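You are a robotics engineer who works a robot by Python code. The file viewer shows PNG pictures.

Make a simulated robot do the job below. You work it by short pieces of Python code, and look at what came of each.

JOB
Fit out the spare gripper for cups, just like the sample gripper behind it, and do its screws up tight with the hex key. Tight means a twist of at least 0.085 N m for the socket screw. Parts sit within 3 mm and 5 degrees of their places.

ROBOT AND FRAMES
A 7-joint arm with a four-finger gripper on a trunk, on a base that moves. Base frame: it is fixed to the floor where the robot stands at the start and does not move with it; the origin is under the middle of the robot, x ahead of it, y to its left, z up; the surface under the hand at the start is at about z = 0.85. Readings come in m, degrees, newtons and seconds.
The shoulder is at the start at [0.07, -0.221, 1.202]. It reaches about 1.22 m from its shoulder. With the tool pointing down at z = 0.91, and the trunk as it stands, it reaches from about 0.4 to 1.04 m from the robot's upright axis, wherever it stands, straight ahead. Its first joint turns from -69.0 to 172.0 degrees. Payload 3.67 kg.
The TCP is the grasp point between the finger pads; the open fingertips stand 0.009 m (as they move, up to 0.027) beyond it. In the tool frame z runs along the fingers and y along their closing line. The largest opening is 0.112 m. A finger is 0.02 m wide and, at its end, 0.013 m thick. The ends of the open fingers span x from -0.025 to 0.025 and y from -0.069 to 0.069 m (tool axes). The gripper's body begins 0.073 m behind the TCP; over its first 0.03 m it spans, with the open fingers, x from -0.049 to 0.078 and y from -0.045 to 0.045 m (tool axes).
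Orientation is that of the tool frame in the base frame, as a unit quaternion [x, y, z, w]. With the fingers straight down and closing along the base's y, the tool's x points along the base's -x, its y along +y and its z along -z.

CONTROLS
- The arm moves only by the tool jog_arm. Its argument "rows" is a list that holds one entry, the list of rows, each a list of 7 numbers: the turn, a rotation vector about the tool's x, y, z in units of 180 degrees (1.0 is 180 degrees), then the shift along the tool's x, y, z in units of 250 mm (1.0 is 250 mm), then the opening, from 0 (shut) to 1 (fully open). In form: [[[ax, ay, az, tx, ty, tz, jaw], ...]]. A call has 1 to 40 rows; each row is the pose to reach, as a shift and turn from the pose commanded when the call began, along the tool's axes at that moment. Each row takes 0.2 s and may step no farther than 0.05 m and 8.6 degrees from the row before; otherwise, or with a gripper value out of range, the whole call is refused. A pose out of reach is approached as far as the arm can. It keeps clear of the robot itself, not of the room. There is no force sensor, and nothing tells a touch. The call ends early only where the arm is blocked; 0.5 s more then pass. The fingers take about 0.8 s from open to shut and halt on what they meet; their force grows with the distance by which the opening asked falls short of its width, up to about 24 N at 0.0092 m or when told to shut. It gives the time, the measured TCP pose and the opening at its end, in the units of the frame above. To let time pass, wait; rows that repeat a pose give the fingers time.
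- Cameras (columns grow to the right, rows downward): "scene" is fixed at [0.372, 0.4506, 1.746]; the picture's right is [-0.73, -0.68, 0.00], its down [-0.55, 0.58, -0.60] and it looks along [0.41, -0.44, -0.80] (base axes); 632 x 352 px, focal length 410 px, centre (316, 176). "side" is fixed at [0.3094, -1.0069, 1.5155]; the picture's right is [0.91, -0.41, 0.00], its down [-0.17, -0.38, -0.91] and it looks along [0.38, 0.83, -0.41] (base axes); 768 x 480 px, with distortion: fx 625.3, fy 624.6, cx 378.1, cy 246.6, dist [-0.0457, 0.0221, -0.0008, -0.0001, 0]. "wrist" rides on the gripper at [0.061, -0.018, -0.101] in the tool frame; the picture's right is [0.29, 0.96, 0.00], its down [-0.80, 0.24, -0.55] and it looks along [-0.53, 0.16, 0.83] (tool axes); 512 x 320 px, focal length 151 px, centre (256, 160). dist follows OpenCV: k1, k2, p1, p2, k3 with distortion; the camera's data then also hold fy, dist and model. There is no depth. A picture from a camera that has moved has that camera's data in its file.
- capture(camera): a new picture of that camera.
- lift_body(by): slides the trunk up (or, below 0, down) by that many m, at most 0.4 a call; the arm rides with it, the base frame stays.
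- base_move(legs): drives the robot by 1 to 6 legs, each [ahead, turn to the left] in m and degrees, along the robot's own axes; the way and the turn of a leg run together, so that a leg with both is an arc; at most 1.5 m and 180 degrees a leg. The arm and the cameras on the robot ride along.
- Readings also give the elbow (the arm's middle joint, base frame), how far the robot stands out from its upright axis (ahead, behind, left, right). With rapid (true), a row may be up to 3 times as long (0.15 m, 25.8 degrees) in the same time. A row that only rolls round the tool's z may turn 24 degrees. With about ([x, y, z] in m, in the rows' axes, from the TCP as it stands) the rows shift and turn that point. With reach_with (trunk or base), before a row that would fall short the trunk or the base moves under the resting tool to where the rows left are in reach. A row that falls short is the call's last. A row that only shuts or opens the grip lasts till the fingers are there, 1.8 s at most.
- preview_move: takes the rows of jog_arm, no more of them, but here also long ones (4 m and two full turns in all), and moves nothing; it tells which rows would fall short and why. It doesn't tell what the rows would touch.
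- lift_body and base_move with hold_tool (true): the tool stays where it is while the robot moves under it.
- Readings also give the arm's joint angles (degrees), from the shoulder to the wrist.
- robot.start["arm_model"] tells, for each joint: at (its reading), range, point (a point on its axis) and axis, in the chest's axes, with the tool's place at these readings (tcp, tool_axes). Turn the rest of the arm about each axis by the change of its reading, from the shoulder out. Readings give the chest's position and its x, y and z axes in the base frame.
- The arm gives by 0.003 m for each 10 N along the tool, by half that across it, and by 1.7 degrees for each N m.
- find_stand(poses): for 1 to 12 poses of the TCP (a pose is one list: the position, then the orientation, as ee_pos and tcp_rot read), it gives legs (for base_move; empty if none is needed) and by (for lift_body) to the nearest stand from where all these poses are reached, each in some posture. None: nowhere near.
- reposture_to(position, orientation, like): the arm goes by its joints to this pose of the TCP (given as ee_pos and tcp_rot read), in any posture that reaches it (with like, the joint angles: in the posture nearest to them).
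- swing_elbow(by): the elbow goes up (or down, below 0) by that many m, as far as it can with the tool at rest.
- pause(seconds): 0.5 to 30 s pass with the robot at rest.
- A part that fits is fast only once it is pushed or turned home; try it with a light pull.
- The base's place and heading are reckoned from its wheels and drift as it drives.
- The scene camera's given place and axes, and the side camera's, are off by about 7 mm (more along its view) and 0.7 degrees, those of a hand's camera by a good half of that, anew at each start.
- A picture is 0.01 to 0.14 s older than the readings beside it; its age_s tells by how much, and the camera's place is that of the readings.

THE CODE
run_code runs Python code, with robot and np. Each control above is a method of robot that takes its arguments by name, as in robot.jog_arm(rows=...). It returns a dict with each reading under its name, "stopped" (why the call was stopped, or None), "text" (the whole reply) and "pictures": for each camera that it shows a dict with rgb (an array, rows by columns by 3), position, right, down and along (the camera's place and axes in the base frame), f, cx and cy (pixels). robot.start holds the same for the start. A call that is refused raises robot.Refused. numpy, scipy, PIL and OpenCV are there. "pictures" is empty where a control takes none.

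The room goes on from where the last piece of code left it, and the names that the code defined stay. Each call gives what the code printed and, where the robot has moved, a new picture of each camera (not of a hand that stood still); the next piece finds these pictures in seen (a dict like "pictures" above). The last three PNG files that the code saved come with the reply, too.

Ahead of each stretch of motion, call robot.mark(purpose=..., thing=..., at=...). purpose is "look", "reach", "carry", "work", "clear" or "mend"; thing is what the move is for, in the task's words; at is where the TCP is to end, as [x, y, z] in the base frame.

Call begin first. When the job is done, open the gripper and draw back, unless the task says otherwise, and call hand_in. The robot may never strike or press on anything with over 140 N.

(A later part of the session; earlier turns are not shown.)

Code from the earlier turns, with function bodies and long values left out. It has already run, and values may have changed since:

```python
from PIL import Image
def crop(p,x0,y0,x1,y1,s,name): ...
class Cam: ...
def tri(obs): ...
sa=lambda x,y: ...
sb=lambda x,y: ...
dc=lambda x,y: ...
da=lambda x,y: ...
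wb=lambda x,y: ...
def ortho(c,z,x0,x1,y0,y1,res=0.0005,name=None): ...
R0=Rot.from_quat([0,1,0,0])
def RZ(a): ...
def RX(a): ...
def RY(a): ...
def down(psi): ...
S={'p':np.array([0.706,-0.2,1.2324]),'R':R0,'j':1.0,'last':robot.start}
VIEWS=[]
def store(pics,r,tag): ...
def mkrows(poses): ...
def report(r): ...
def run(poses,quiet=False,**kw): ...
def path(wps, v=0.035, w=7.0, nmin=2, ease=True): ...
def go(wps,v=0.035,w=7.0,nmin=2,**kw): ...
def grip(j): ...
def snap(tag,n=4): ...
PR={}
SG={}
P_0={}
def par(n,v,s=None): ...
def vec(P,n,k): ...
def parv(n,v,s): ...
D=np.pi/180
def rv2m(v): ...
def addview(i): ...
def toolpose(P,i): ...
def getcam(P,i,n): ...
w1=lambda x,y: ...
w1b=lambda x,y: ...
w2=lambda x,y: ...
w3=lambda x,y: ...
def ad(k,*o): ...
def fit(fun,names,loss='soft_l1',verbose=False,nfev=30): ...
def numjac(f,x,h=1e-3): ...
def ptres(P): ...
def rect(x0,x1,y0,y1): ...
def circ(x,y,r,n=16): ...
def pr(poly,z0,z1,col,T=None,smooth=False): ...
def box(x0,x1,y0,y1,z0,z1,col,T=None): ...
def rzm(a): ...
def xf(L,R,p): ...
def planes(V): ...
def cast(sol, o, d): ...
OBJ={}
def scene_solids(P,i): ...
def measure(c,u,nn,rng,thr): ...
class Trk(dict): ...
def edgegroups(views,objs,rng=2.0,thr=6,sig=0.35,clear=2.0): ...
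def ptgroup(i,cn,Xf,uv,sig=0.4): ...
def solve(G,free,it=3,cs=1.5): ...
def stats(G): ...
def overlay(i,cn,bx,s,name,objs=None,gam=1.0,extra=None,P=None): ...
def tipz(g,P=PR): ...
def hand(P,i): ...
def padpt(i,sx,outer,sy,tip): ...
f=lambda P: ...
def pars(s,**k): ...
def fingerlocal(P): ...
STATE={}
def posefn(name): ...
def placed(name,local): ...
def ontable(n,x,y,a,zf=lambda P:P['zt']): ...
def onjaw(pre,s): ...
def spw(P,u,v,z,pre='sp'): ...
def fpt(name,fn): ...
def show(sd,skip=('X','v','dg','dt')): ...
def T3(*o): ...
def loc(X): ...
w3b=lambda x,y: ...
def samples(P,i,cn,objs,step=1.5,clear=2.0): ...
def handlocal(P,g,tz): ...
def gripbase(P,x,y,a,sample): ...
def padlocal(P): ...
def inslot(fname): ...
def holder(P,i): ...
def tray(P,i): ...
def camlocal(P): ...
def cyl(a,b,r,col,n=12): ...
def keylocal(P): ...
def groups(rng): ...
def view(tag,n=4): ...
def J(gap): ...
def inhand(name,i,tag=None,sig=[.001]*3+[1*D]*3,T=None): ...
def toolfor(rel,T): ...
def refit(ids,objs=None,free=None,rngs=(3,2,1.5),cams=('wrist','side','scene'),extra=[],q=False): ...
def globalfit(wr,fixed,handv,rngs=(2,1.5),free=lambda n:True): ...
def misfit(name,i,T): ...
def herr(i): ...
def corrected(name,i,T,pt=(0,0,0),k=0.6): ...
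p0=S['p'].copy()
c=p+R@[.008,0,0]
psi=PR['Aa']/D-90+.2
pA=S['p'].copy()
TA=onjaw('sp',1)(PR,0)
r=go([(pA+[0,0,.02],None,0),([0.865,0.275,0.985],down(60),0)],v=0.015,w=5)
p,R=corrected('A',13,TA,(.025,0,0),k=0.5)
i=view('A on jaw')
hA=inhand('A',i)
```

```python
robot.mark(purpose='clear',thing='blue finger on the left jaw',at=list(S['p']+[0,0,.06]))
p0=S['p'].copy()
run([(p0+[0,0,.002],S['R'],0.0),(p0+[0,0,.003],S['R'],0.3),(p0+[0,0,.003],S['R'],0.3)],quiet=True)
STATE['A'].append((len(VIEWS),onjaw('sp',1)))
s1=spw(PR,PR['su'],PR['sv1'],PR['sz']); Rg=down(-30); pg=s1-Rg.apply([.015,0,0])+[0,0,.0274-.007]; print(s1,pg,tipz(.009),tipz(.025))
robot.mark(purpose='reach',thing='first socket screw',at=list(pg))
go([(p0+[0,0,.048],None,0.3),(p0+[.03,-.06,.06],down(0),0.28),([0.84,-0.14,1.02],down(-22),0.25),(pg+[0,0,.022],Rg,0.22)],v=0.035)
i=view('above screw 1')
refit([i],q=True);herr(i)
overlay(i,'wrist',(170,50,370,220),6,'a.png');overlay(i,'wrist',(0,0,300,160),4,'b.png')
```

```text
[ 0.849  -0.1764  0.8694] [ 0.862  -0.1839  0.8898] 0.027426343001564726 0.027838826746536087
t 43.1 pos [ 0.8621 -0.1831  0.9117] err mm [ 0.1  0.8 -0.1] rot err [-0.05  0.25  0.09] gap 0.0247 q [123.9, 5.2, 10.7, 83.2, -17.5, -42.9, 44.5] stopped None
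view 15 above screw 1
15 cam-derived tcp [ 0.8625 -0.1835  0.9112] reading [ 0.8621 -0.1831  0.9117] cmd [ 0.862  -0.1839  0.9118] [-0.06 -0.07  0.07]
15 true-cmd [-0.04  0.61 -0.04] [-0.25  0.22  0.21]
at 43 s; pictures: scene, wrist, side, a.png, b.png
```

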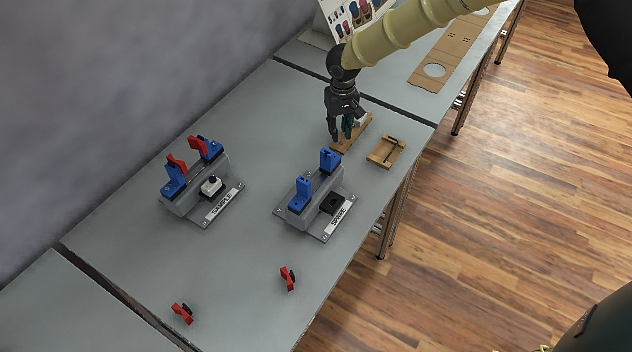

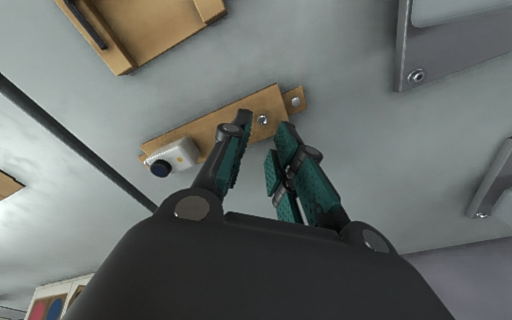

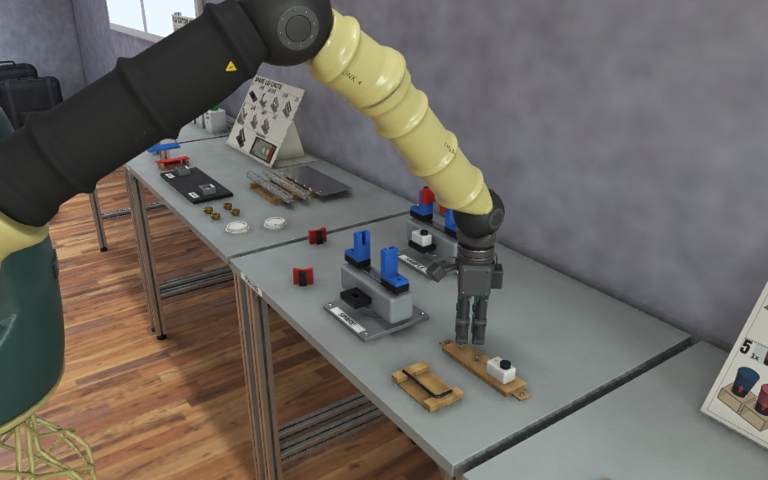

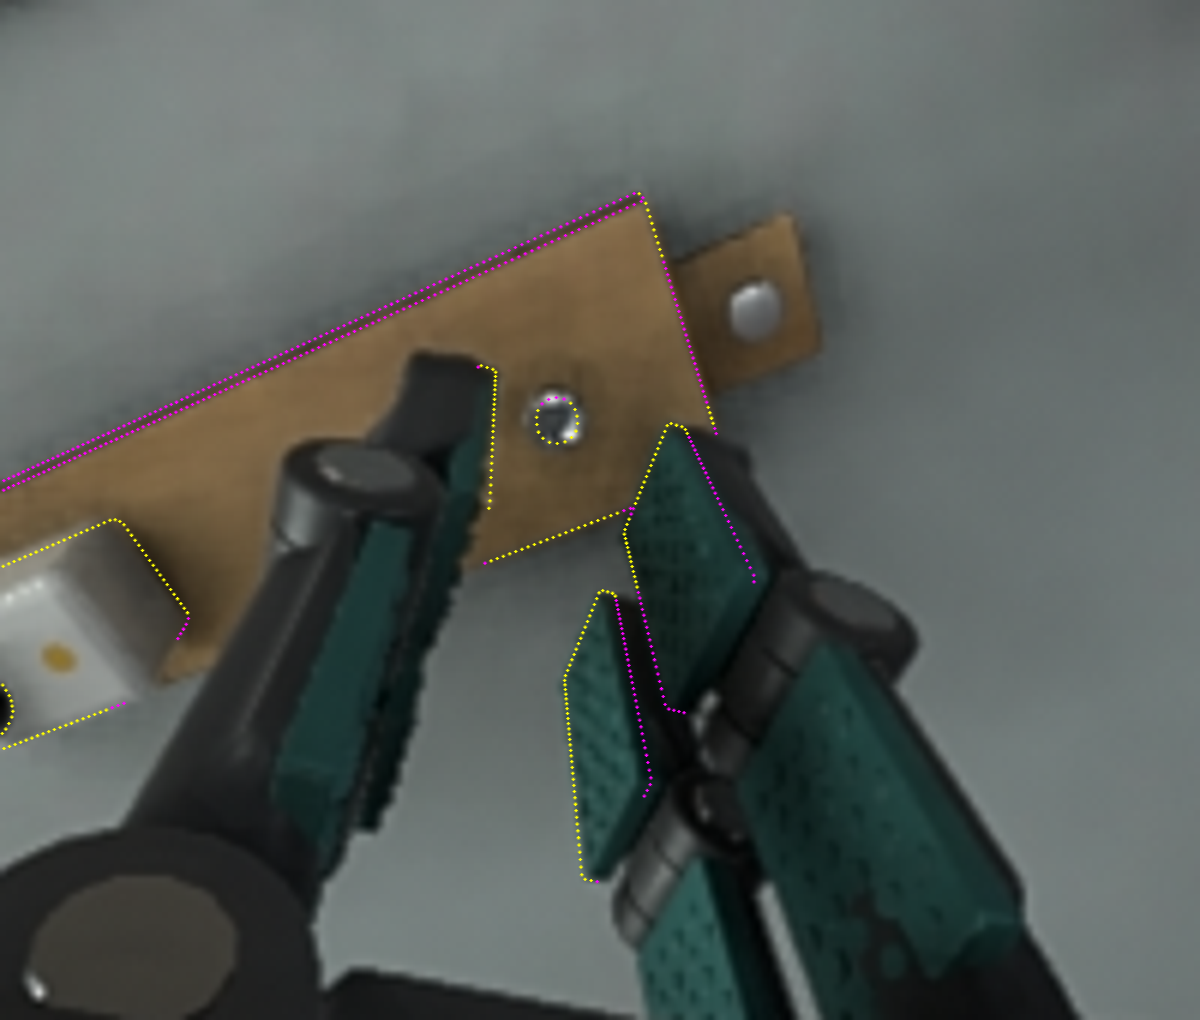

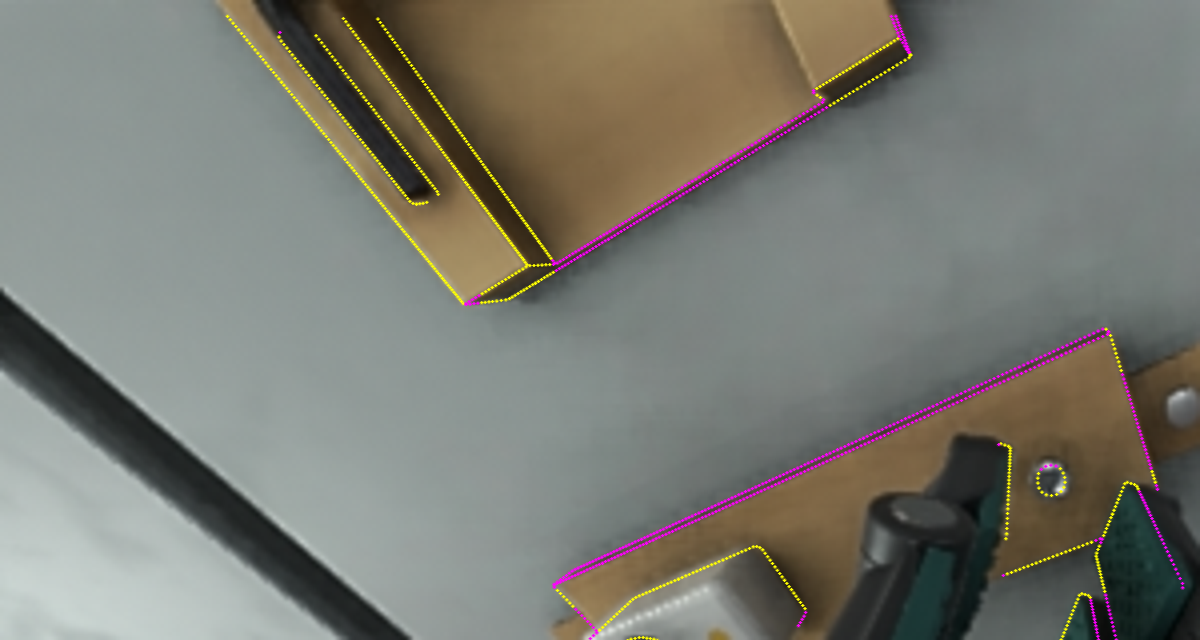

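```python
PR['shr']=P_0['shr']=.0044;PR['shh']=P_0['shh']=.005;SG['shr']=.0001;SG['shh']=.0001;PR['kr']=P_0['kr']=.0022;SG['kr']=.00003
def around(i,cn,X,h,s,objs=None,gam=1.0,extra=None):
    u=getcam(PR,i,cn).proj(X); return overlay(i,cn,(round(u[0])-h,round(u[1])-h,round(u[0])+h,round(u[1])+h),s,None,objs,gam,extra)
def sheet(ims,name,cols=3):
    while len(ims)%cols: ims=ims+[np.zeros_like(ims[0])]
    Image.fromarray(np.vstack([np.hstack(ims[k:k+cols]) for k in range(0,len(ims),cols)])).save(name)
s1=spw(PR,PR['su'],PR['sv1'],PR['sz']-.004)
sheet([around(i,c,s1,12,16,['S1','S2']) for i,c in[(15,'wrist'),(14,'wrist'),(13,'wrist'),(10,'wrist'),(14,'side'),(14,'scene')]],'a.png')
sheet([around(i,c,s1,12,16,[]) for i,c in[(15,'wrist'),(14,'wrist'),(13,'wrist'),(10,'wrist'),(14,'side'),(14,'scene')]],'b.png')
crop(VIEWS[15]['pics']['wrist'],55,0,125,65,14,'c.png')
```

```text
at 43 s; pictures: a.png, b.png, c.png
```

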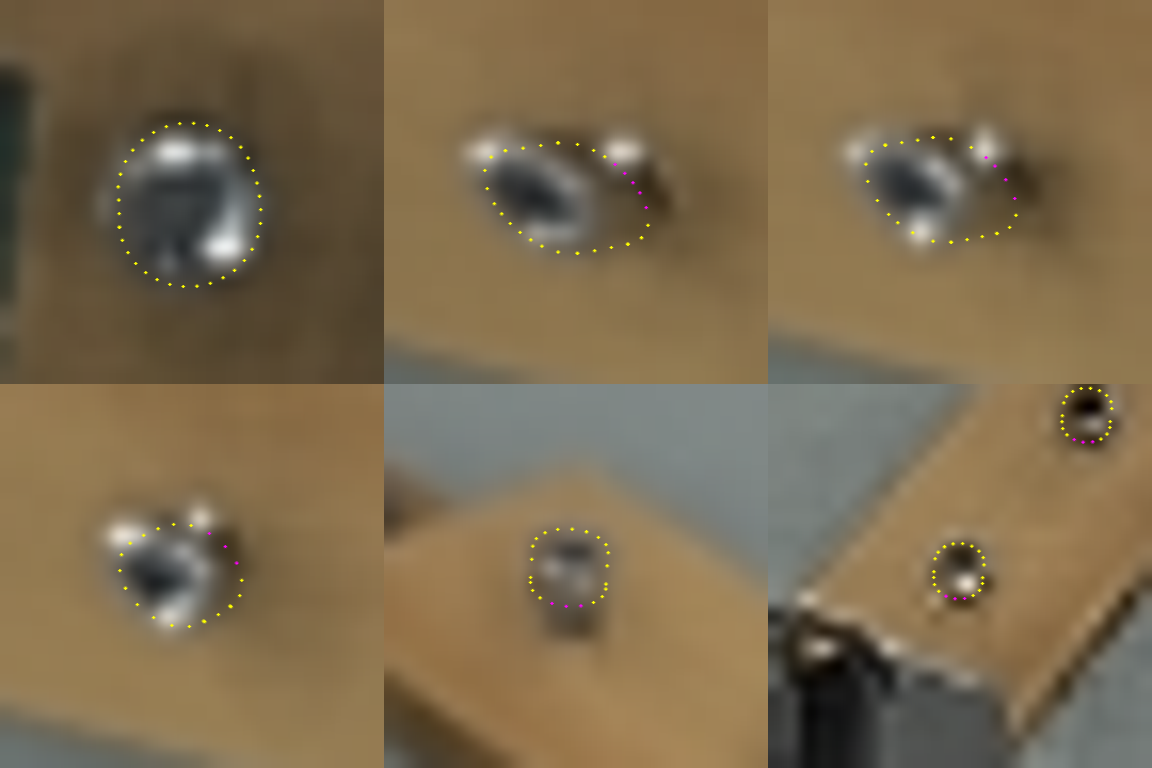

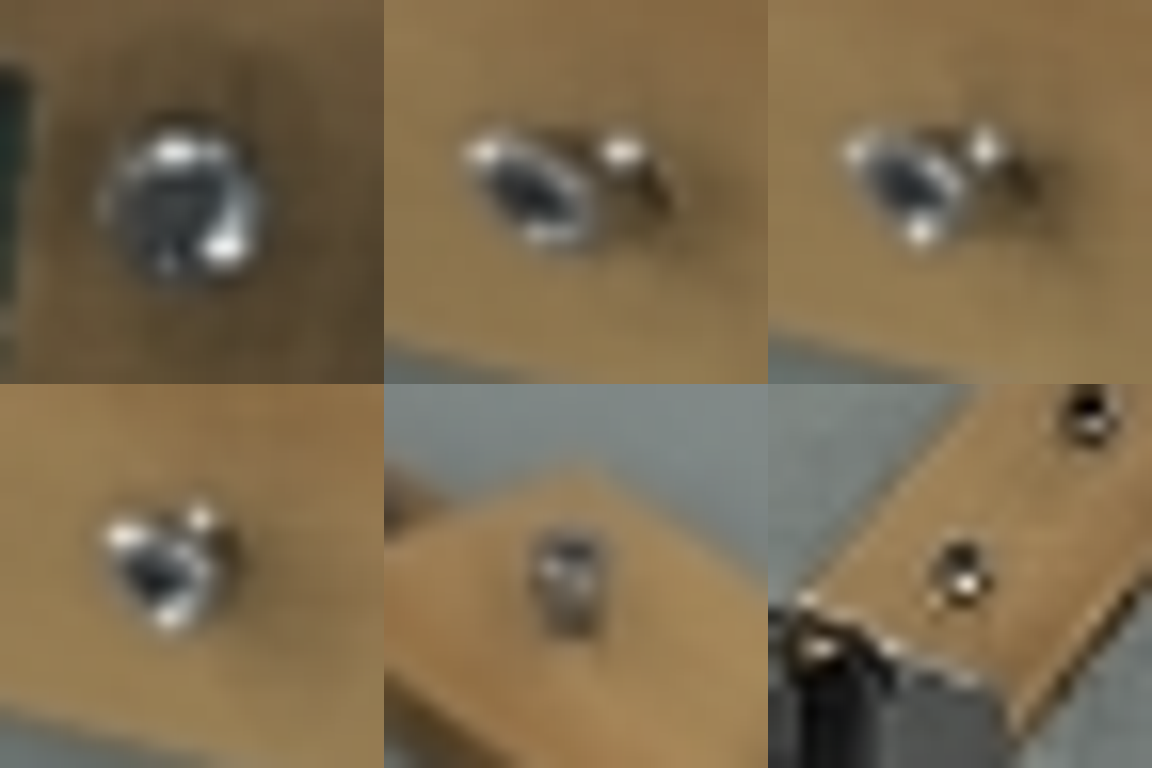

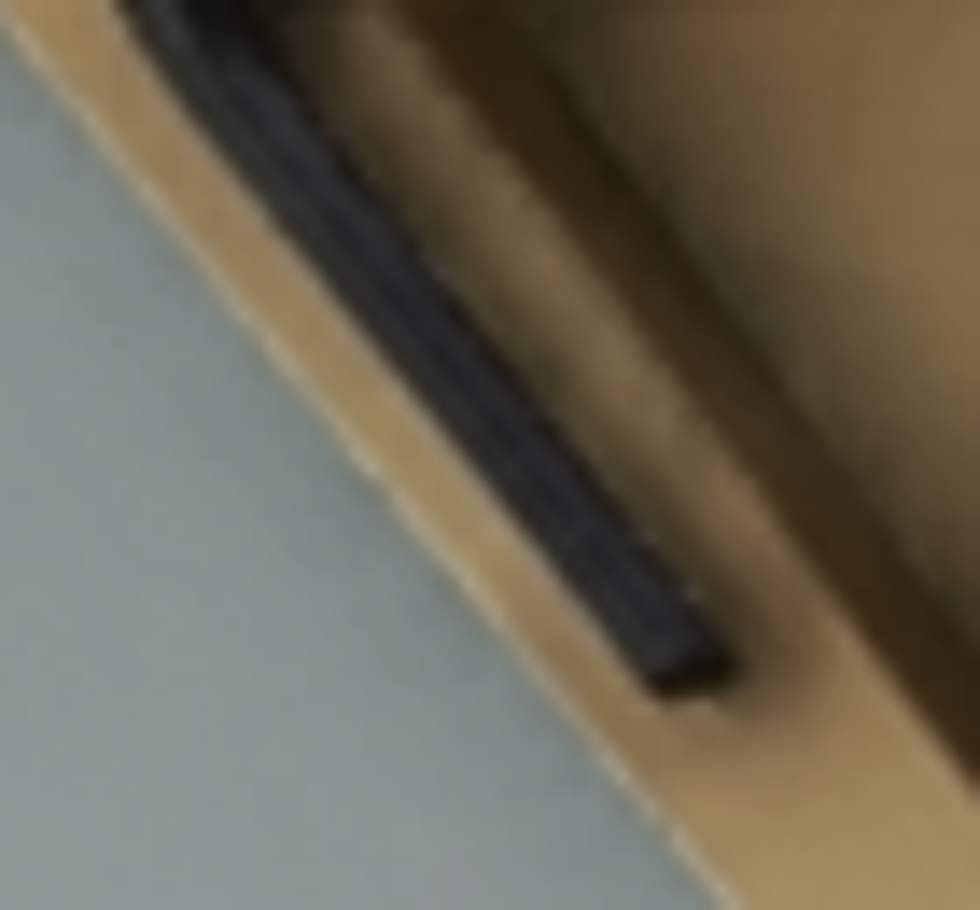

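```python
def pick(i,cn,X,h,s,xy):
    u=getcam(PR,i,cn).proj(X); return (i,cn,(round(u[0])-h+xy[0]/s,round(u[1])-h+xy[1]/s))
X,e=T3(*[pick(i,c,s1,12,16,xy) for i,c,xy in[(15,'wrist',(180,208)),(14,'wrist',(147,192)),(13,'wrist',(137,186)),(10,'wrist',(157,191)),(14,'side',(187,166))]])
print(X,loc(X),e)
l=loc(X);dv=l[1]-PR['sv1']
for n,v in(('su',l[0]),('sv1',l[1]),('sv2',PR['sv2']+dv),('sz',l[2])): par(n,v,.0001)
pt,Rt=toolpose(PR,15); off=pt-VIEWS[15]['pc']
pg=X-Rg.apply([.015,0,0])+[0,0,.0274-.0072]-off*[1,1,0]; print(pg)
go([(pg,Rg,0.16)],v=0.008)
run([(S['p'],S['R'],0.0)]*3)
i=view('screw 1 gripped');refit([i],q=True,objs=[o for o in OBJ if o!='S1']);herr(i)
pt,Rt=toolpose(PR,i);print('screw top in tool',Rt.T@(X-pt))
overlay(i,'wrist',(220,80,320,180),10,'a.png');sheet([around(i,'side',X,25,20),around(i,'side',X,25,20,[])],'b.png',2)
```

```text
[ 0.8482 -0.1769  0.8698] [ 0.0494 -0.2094  0.0198] 0.2
[ 0.8612 -0.185   0.89  ]
t 44.7 pos [ 0.8614 -0.1855  0.8913] err mm [ 0.2 -0.5  1.3] rot err [-0.02  0.36  0.09] gap 0.0182 q [122.3, 5.0, 10.4, 82.9, -17.3, -41.7, 44.6] stopped None
t 45.7 pos [ 0.8616 -0.1857  0.8911] err mm [ 0.4 -0.7  1.1] rot err [0.09 0.33 0.09] gap 0.0095 q [122.3, 5.1, 10.4, 82.8, -17.3, -41.7, 44.5] stopped None
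view 16 screw 1 gripped
16 cam-derived tcp [ 0.8611 -0.1861  0.8895] reading [ 0.8616 -0.1857  0.8911] cmd [ 0.8612 -0.185   0.89  ] [-0.08  0.15 -0.16]
16 true-cmd [-0.25  0.02  0.06] [-0.07  0.47 -0.15]
screw top in tool [0.015  0.0007 0.0204]
at 46 s; pictures: scene, wrist, side, a.png, b.png
```

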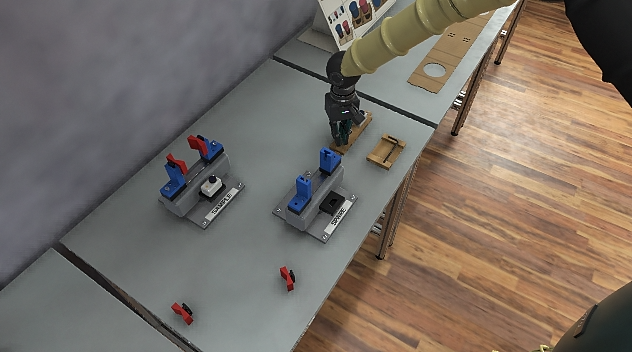

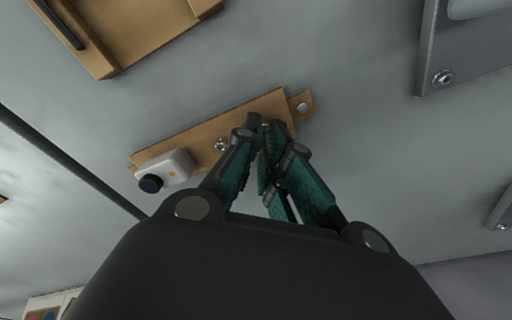

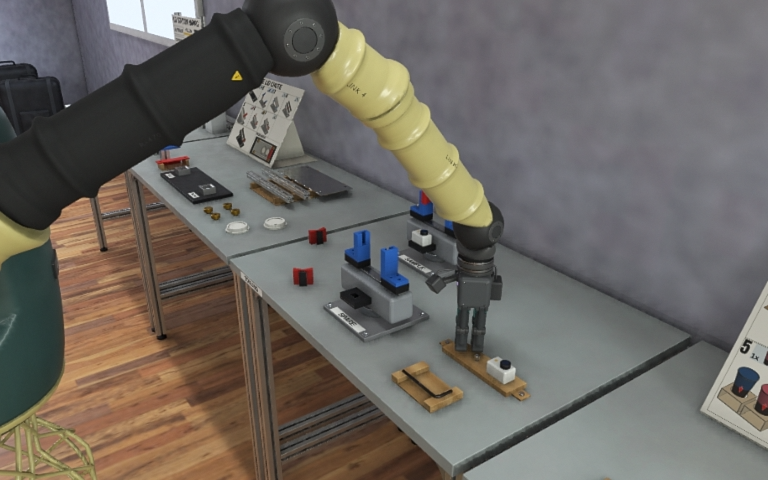

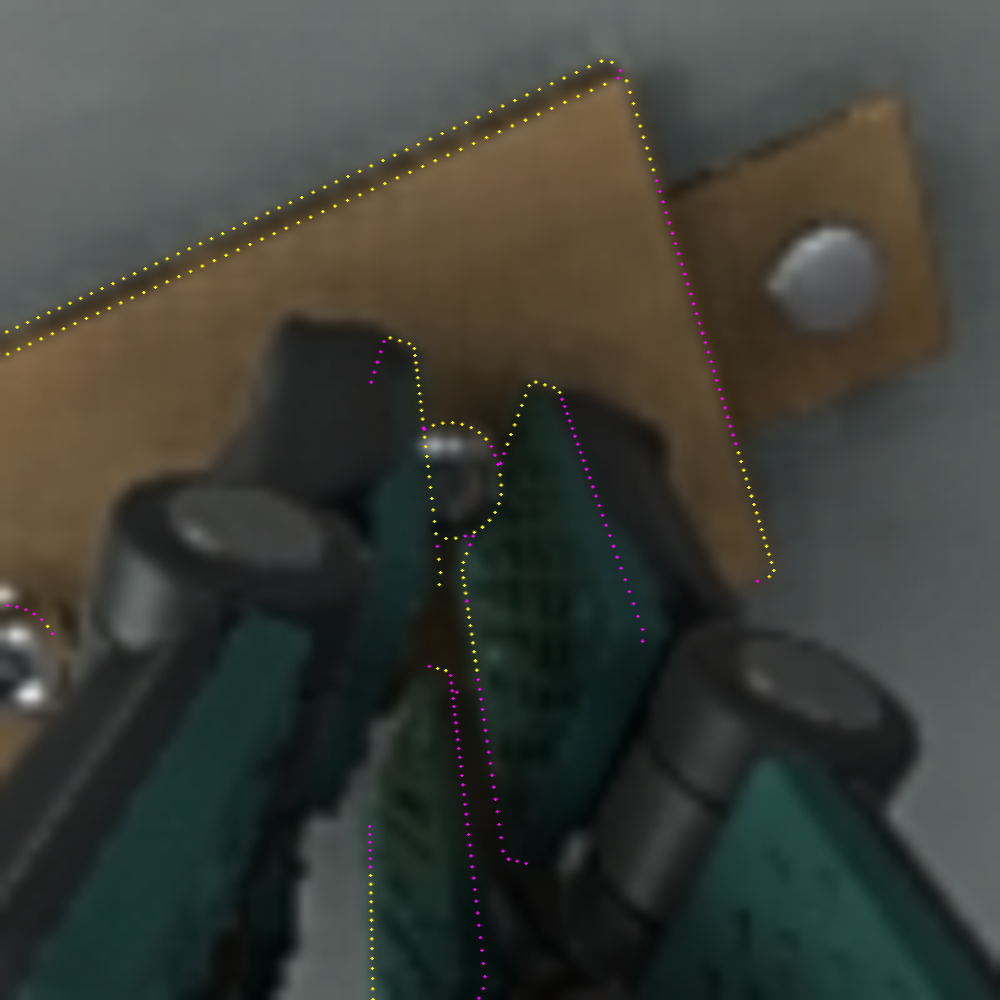

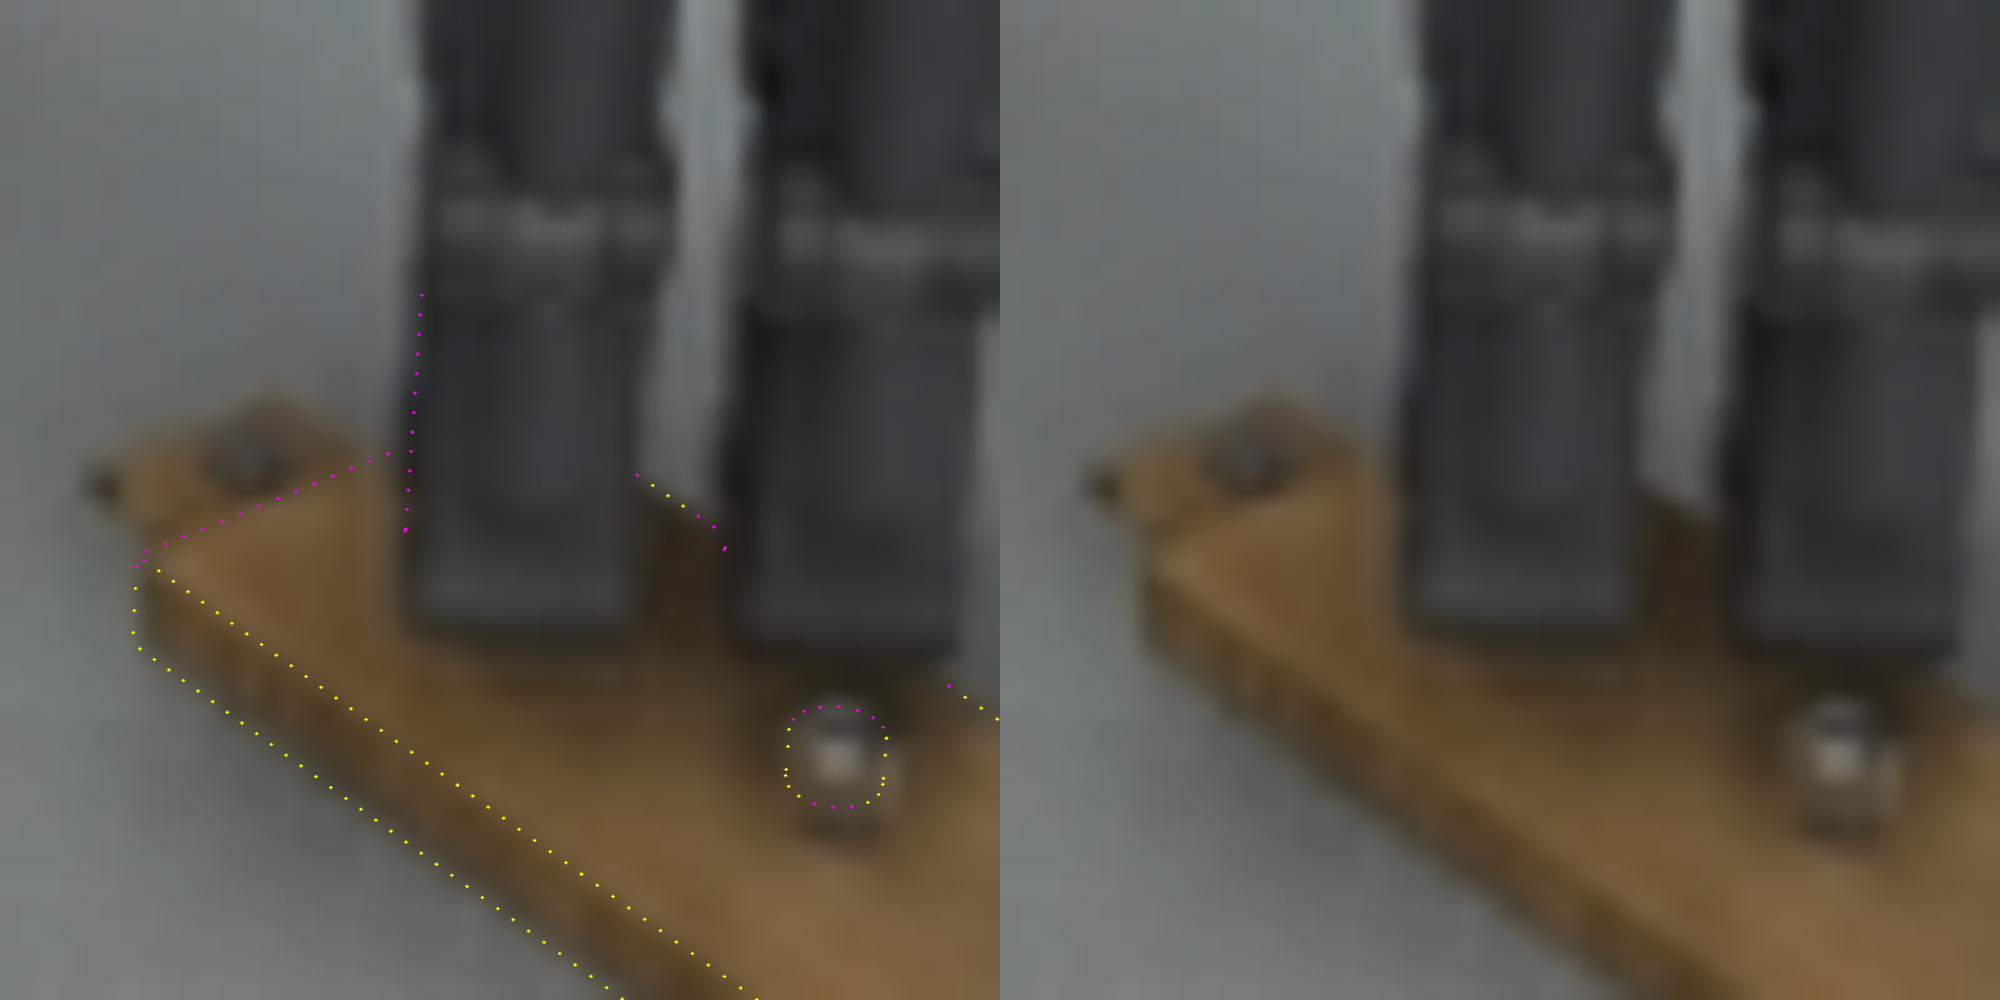

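```python
par('sL',.015,.003)
def screwlocal(P): return [pr(circ(0,0,.00475),-.005,0,'~s'),pr(circ(0,0,.0025,12),-.005-P['sL'],-.005,'~s2')]
for k in(1,2): placed(f'S{k}',screwlocal)
pt,Rt=toolpose(PR,16)
hS=inhand('S1',16,T=(np.eye(3),pt+Rt@np.array([.015,0,.0204])),sig=[.0005,.0002,.0003,.5*D,2*D,.01*D])
def holeT(s,dz): return rzm(PR['spa']),spw(PR,0,s*PR['hv'],PR['jz']+.008+dz)
Rp=down(PR['spa']/D-90); pl=holeT(-1,.026)[1]-Rp.apply([.015,0,.0204]); print(pl)
robot.mark(purpose='carry',thing='first socket screw',at=list(pl-[0,0,.014]))
p0=S['p'].copy()
go([(p0+[0,0,.018],None,0)],v=0.007,quiet=True)
r=go([(p0+[-.01,.005,.07],down(-42),0),(pl+[.012,-.025,.012],down(-72),0),(pl,Rp,0)],v=0.022,w=6)
i=view('screw 1 over hole');refit([i],q=True,objs=[o for o in OBJ if o!='S1']);herr(i)
R,p=posefn('S1')(PR,i); print('tip off',loc(p+R@[0,0,-.02])-loc(holeT(-1,0)[1]))
overlay(i,'wrist',(220,70,320,170),10,'a.png',gam=.7);sheet([around(i,'side',p-[0,0,.01],18,20),around(i,'side',p-[0,0,.01],18,20,[])],'b.png',2)
```

```text
[ 0.7802 -0.0746  1.0124]
t 49.9 pos [ 0.7809 -0.0754  1.0118] err mm [ 0.7 -0.8 -0.6] rot err [0.   0.   0.06] gap 0.0095 q [138.9, -9.6, 7.0, 95.7, 3.7, -42.3, 88.8] stopped None
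view 17 screw 1 over hole
17 cam-derived tcp [ 0.7802 -0.0748  1.0125] reading [ 0.7809 -0.0754  1.0118] cmd [ 0.7802 -0.0746  1.0124] [ 0.06 -0.01 -0.  ]
17 true-cmd [ 1.07 -0.63 -0.05] [0.1  0.22 0.04]
tip off [ 0.0009 -0.0008  0.006 ]
at 50 s; pictures: scene, wrist, side, a.png, b.png
```

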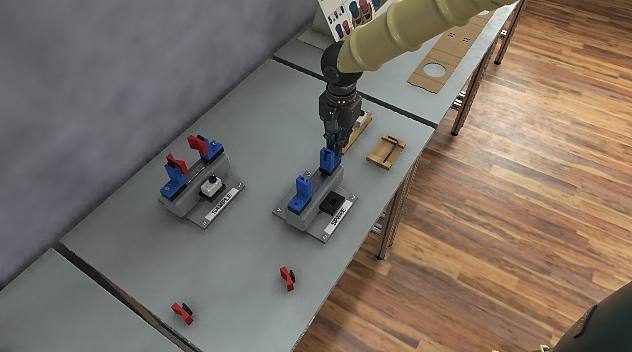

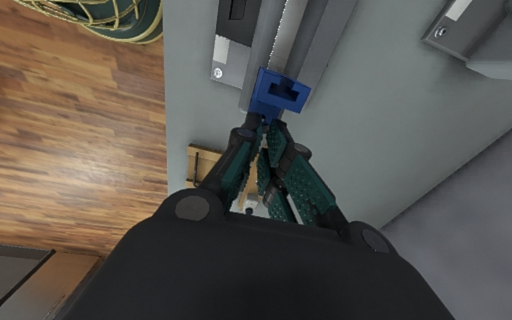

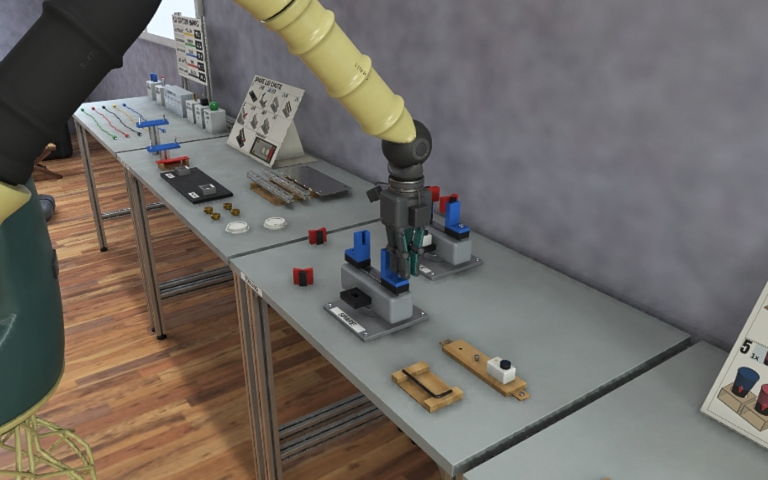

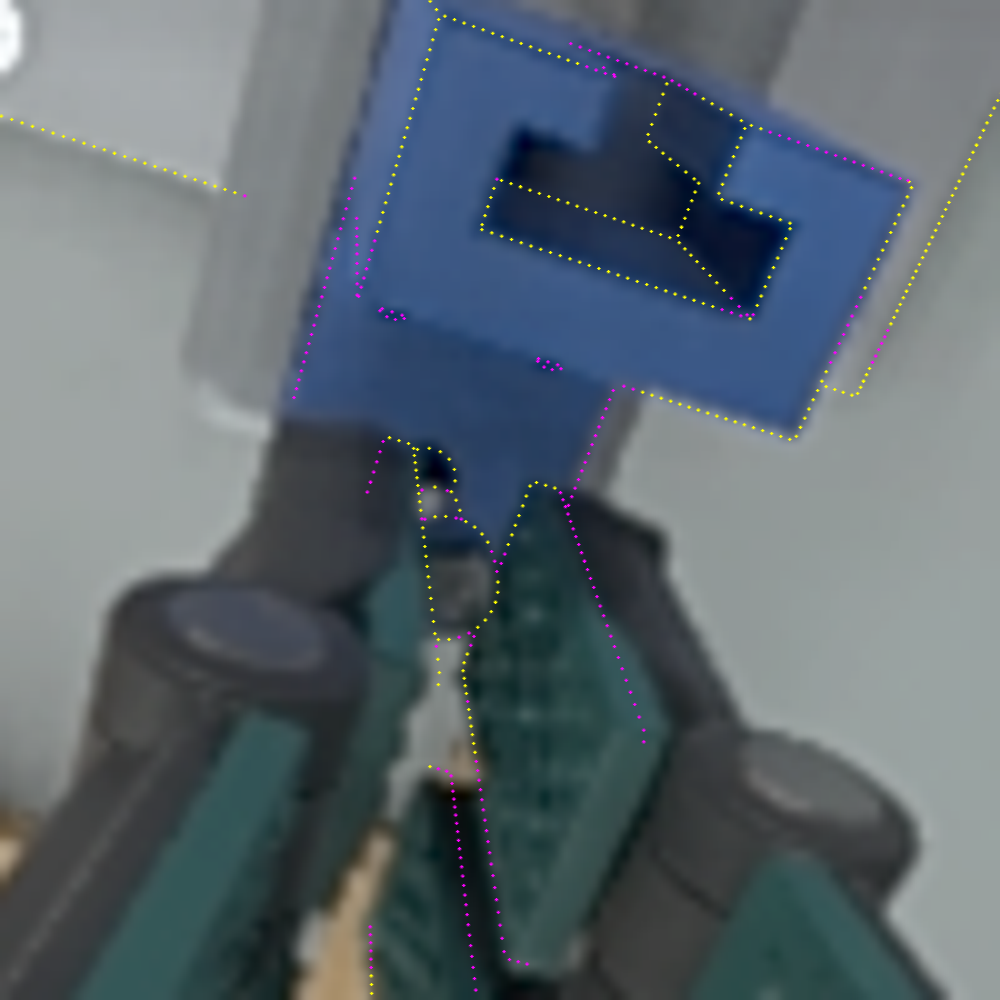

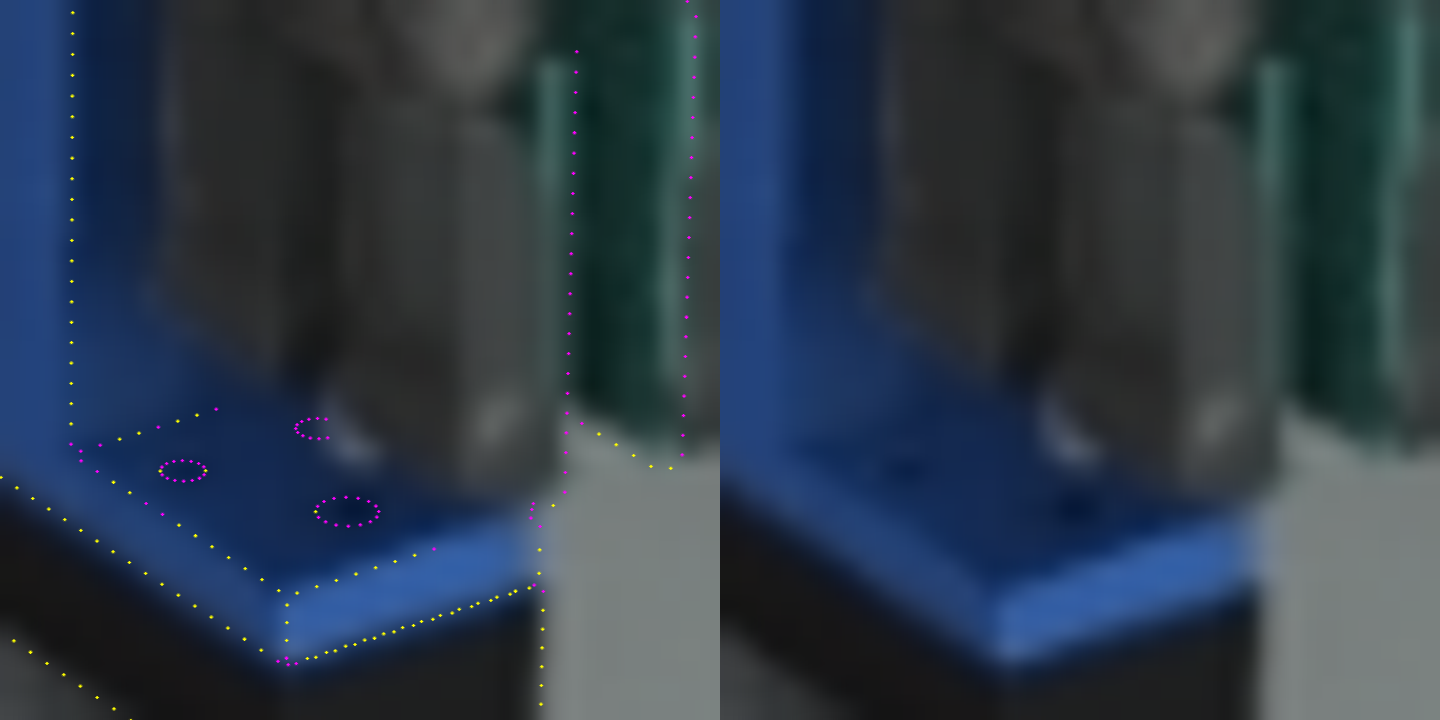

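```python
R,p=posefn('S1')(PR,17); tip=p+R@[0,0,-.02]; d=holeT(-1,0)[1]-tip; pc=S['p']+d
go([(pc+[0,0,.003],None,0),(pc+[0,0,-.0095],None,0)],v=0.003)
i=view('screw 1 in hole');refit([i],q=True,objs=[o for o in OBJ if o!='S1']);herr(i)
R,p=posefn('S1')(PR,i); print('tip off',loc(p+R@[0,0,-.02])-loc(holeT(-1,0)[1]))
overlay(i,'wrist',(220,70,320,170),8,'a.png',gam=.7);sheet([around(i,'side',p-[0,0,.01],18,16),around(i,'side',p-[0,0,.01],18,16,[])],'b.png',2)
```

```text
t 51.7 pos [ 0.7804 -0.0744  0.998 ] err mm [ 1.3 -0.4  1.1] rot err [ 0.03 -0.32  0.06] gap 0.0095 q [137.8, -9.9, 6.9, 96.0, 3.9, -40.8, 88.7] stopped None
view 18 screw 1 in hole
18 cam-derived tcp [ 0.7797 -0.0745  0.9971] reading [ 0.7804 -0.0744  0.998 ] cmd [ 0.7791 -0.074   0.9969] [ 0.09  0.17 -0.  ]
18 true-cmd [ 1.39 -0.33  0.27] [0.2  0.25 0.11]
tip off [ 0.0003  0.0003 -0.0092]
at 52 s; pictures: scene, wrist, side, a.png, b.png
```

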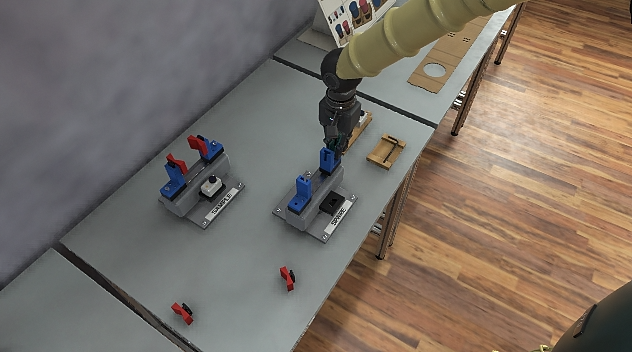

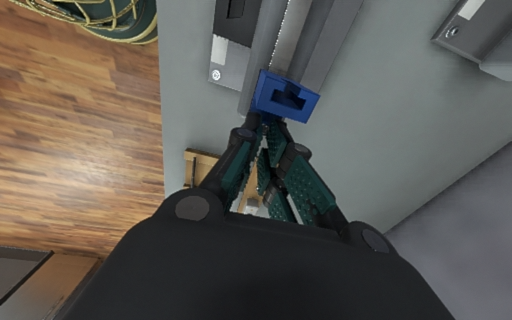

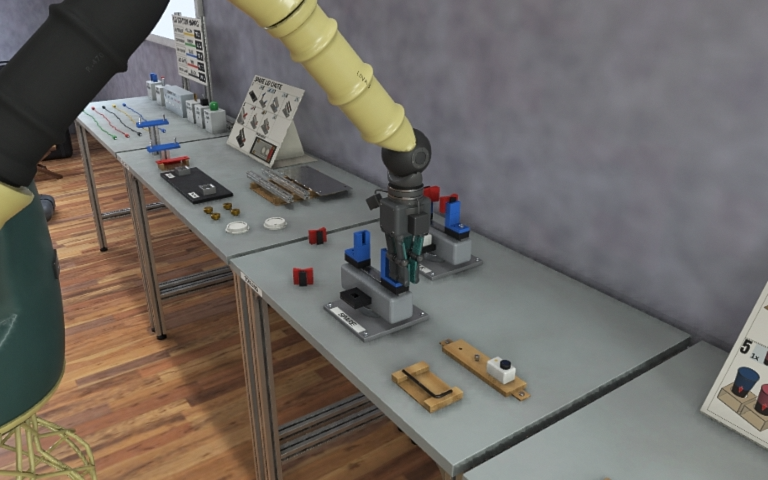

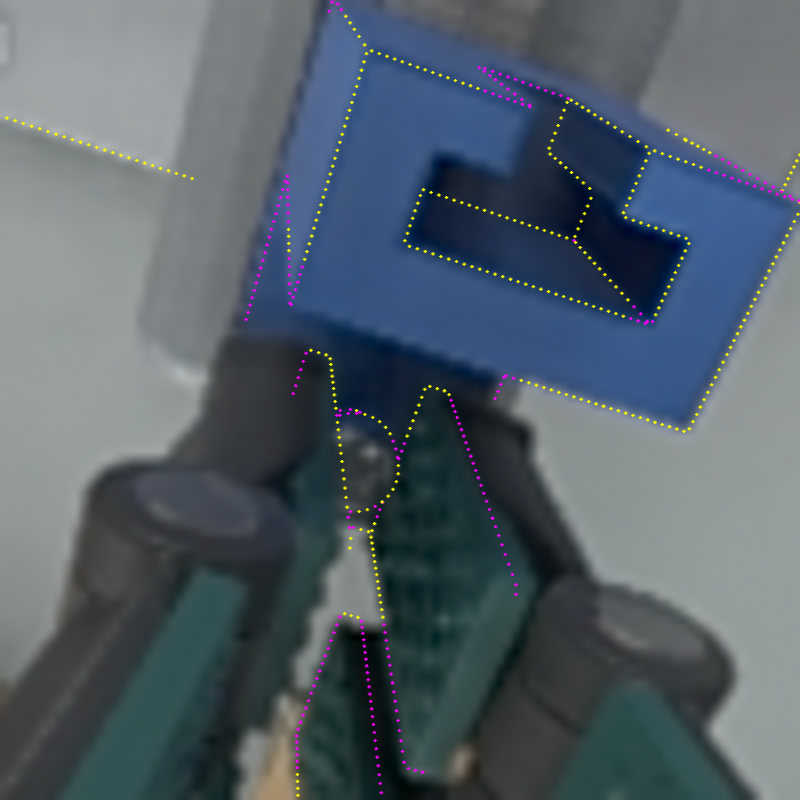

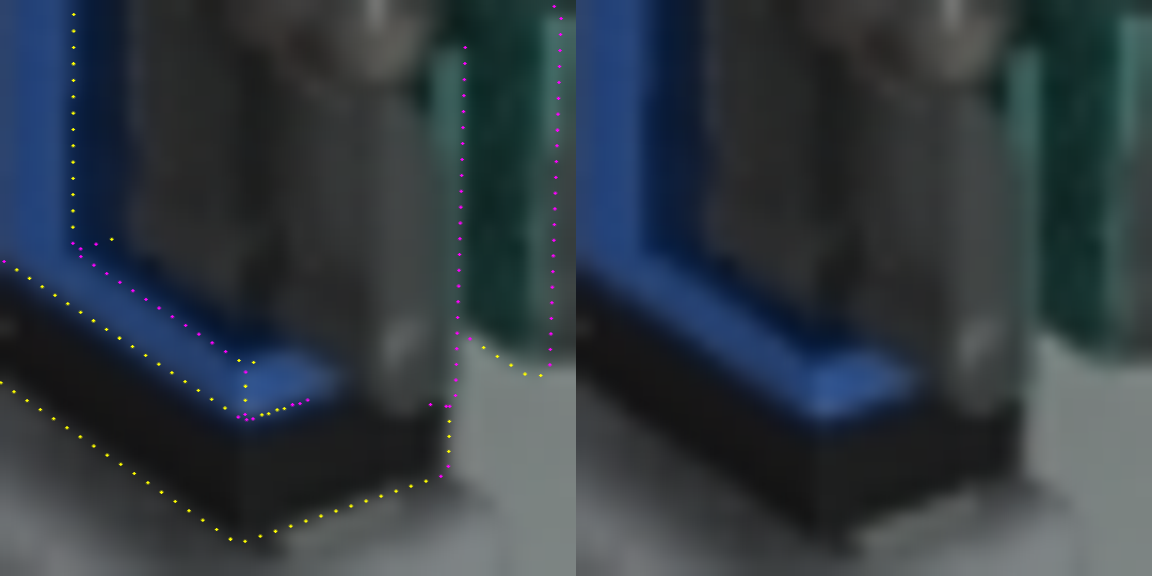

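```python
go([(S['p']+[0,0,-.003],None,0)],v=0.002)
i=view('screw 1 deeper');refit([i],q=True,objs=[o for o in OBJ if o!='S1']);herr(i)
R,p=posefn('S1')(PR,i); print('tip off',loc(p+R@[0,0,-.02])-loc(holeT(-1,0)[1]))
sheet([around(k,'wrist',posefn('S1')(PR,k)[1],14,14,[],gam=.6) for k in(17,18,19)],'a.png')
```

```text
t 52.7 pos [ 0.7804 -0.0744  0.998 ] err mm [ 1.3 -0.4  4.1] rot err [ 0.12 -0.4   0.06] gap 0.0095 q [137.8, -9.8, 6.9, 96.0, 4.0, -40.8, 88.7] stopped None
view 19 screw 1 deeper
19 cam-derived tcp [ 0.7787 -0.0738  0.9958] reading [ 0.7804 -0.0744  0.998 ] cmd [ 0.7791 -0.074   0.9939] [0.07 0.24 0.02]
19 true-cmd [ 1.27 -0.3   3.25] [0.3  0.01 0.02]
tip off [ 0.0004  0.0004 -0.0092]
at 53 s; pictures: scene, wrist, side, a.png
```

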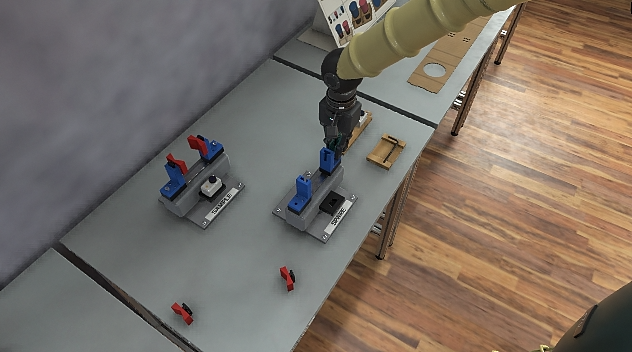

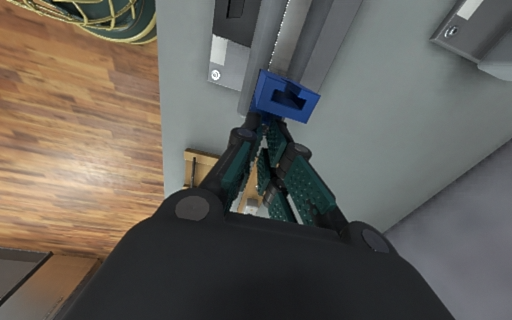

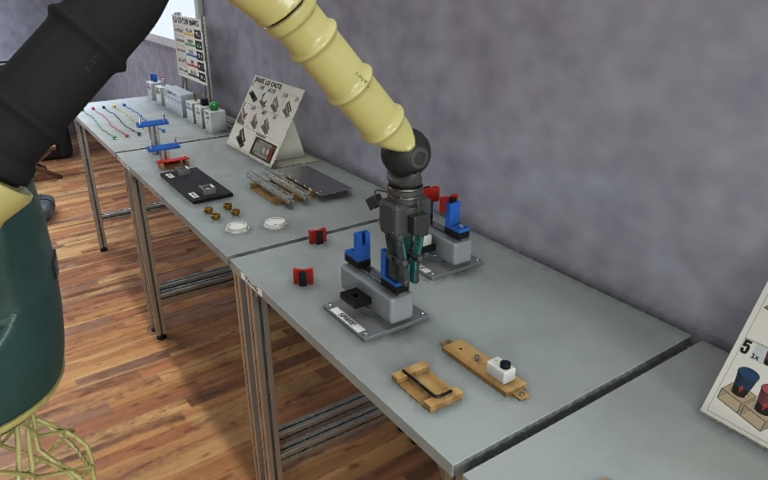

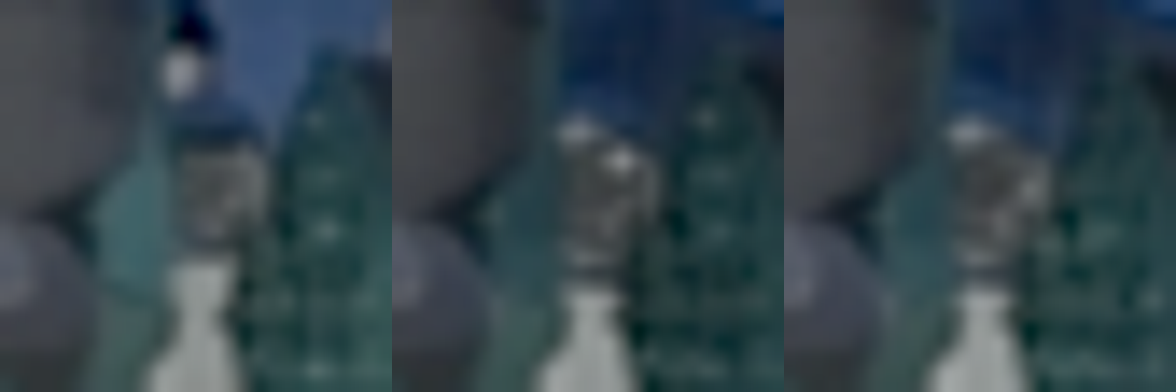

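```python
def arc(c,ang,dz=0,w=6,j=None,p0=None,Rs=None):
    p0=S['p'] if p0 is None else p0; Rs=Rs or S['R']; n=int(np.ceil(abs(ang)/w))+1; wt=np.ones(n)
    if n>=4: wt[[0,-1]]=.5
    u=np.cumsum(wt)/wt.sum(); c=np.array(c,float)
    return [(c+RZ(ang*x).apply(p0-c)+[0,0,dz*x],RZ(ang*x)*Rs,S['j'] if j is None else j) for x in u]
robot.mark(purpose='work',thing='first socket screw: start the thread',at=list(S['p']))
c=S['p']+S['R'].apply([.015,0,0])
run(arc(c,-26,dz=.001))
go([(S['p']+[0,0,.004],None,0)],v=0.003)
i=view('screw 1 pulled');refit([i],q=True,objs=[o for o in OBJ if o!='S1']);herr(i)
R,p=posefn('S1')(PR,i); print('tip off',loc(p+R@[0,0,-.02])-loc(holeT(-1,0)[1]))
sheet([around(k,'wrist',posefn('S1')(PR,k)[1],14,14,[],gam=.6) for k in(18,19,20)],'a.png')
```

```text
t 54.2 pos [ 0.7741 -0.0744  0.9982] err mm [ 1.7 -0.8  3.3] rot err [ 0.02 -0.41  0.24] gap 0.0095 q [138.7, -13.4, 3.7, 97.0, 11.5, -40.8, 108.9] stopped None
t 55.1 pos [ 0.7741 -0.0743  0.9983] err mm [ 1.7 -0.7 -0.6] rot err [-0.02 -0.16  0.24] gap 0.0095 q [138.8, -13.4, 3.7, 97.0, 11.5, -41.0, 109.0] stopped None
view 20 screw 1 pulled
20 cam-derived tcp [ 0.7734 -0.0731  0.9964] reading [ 0.7741 -0.0743  0.9983] cmd [ 0.7724 -0.0736  0.9989] [-0.06  0.01 -0.18]
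20 true-cmd [ 1.5  -0.23 -1.28] [ 0.16 -0.08  0.12]
tip off [ 0.0006  0.0003 -0.0087]
at 55 s; pictures: scene, wrist, side, a.png
```

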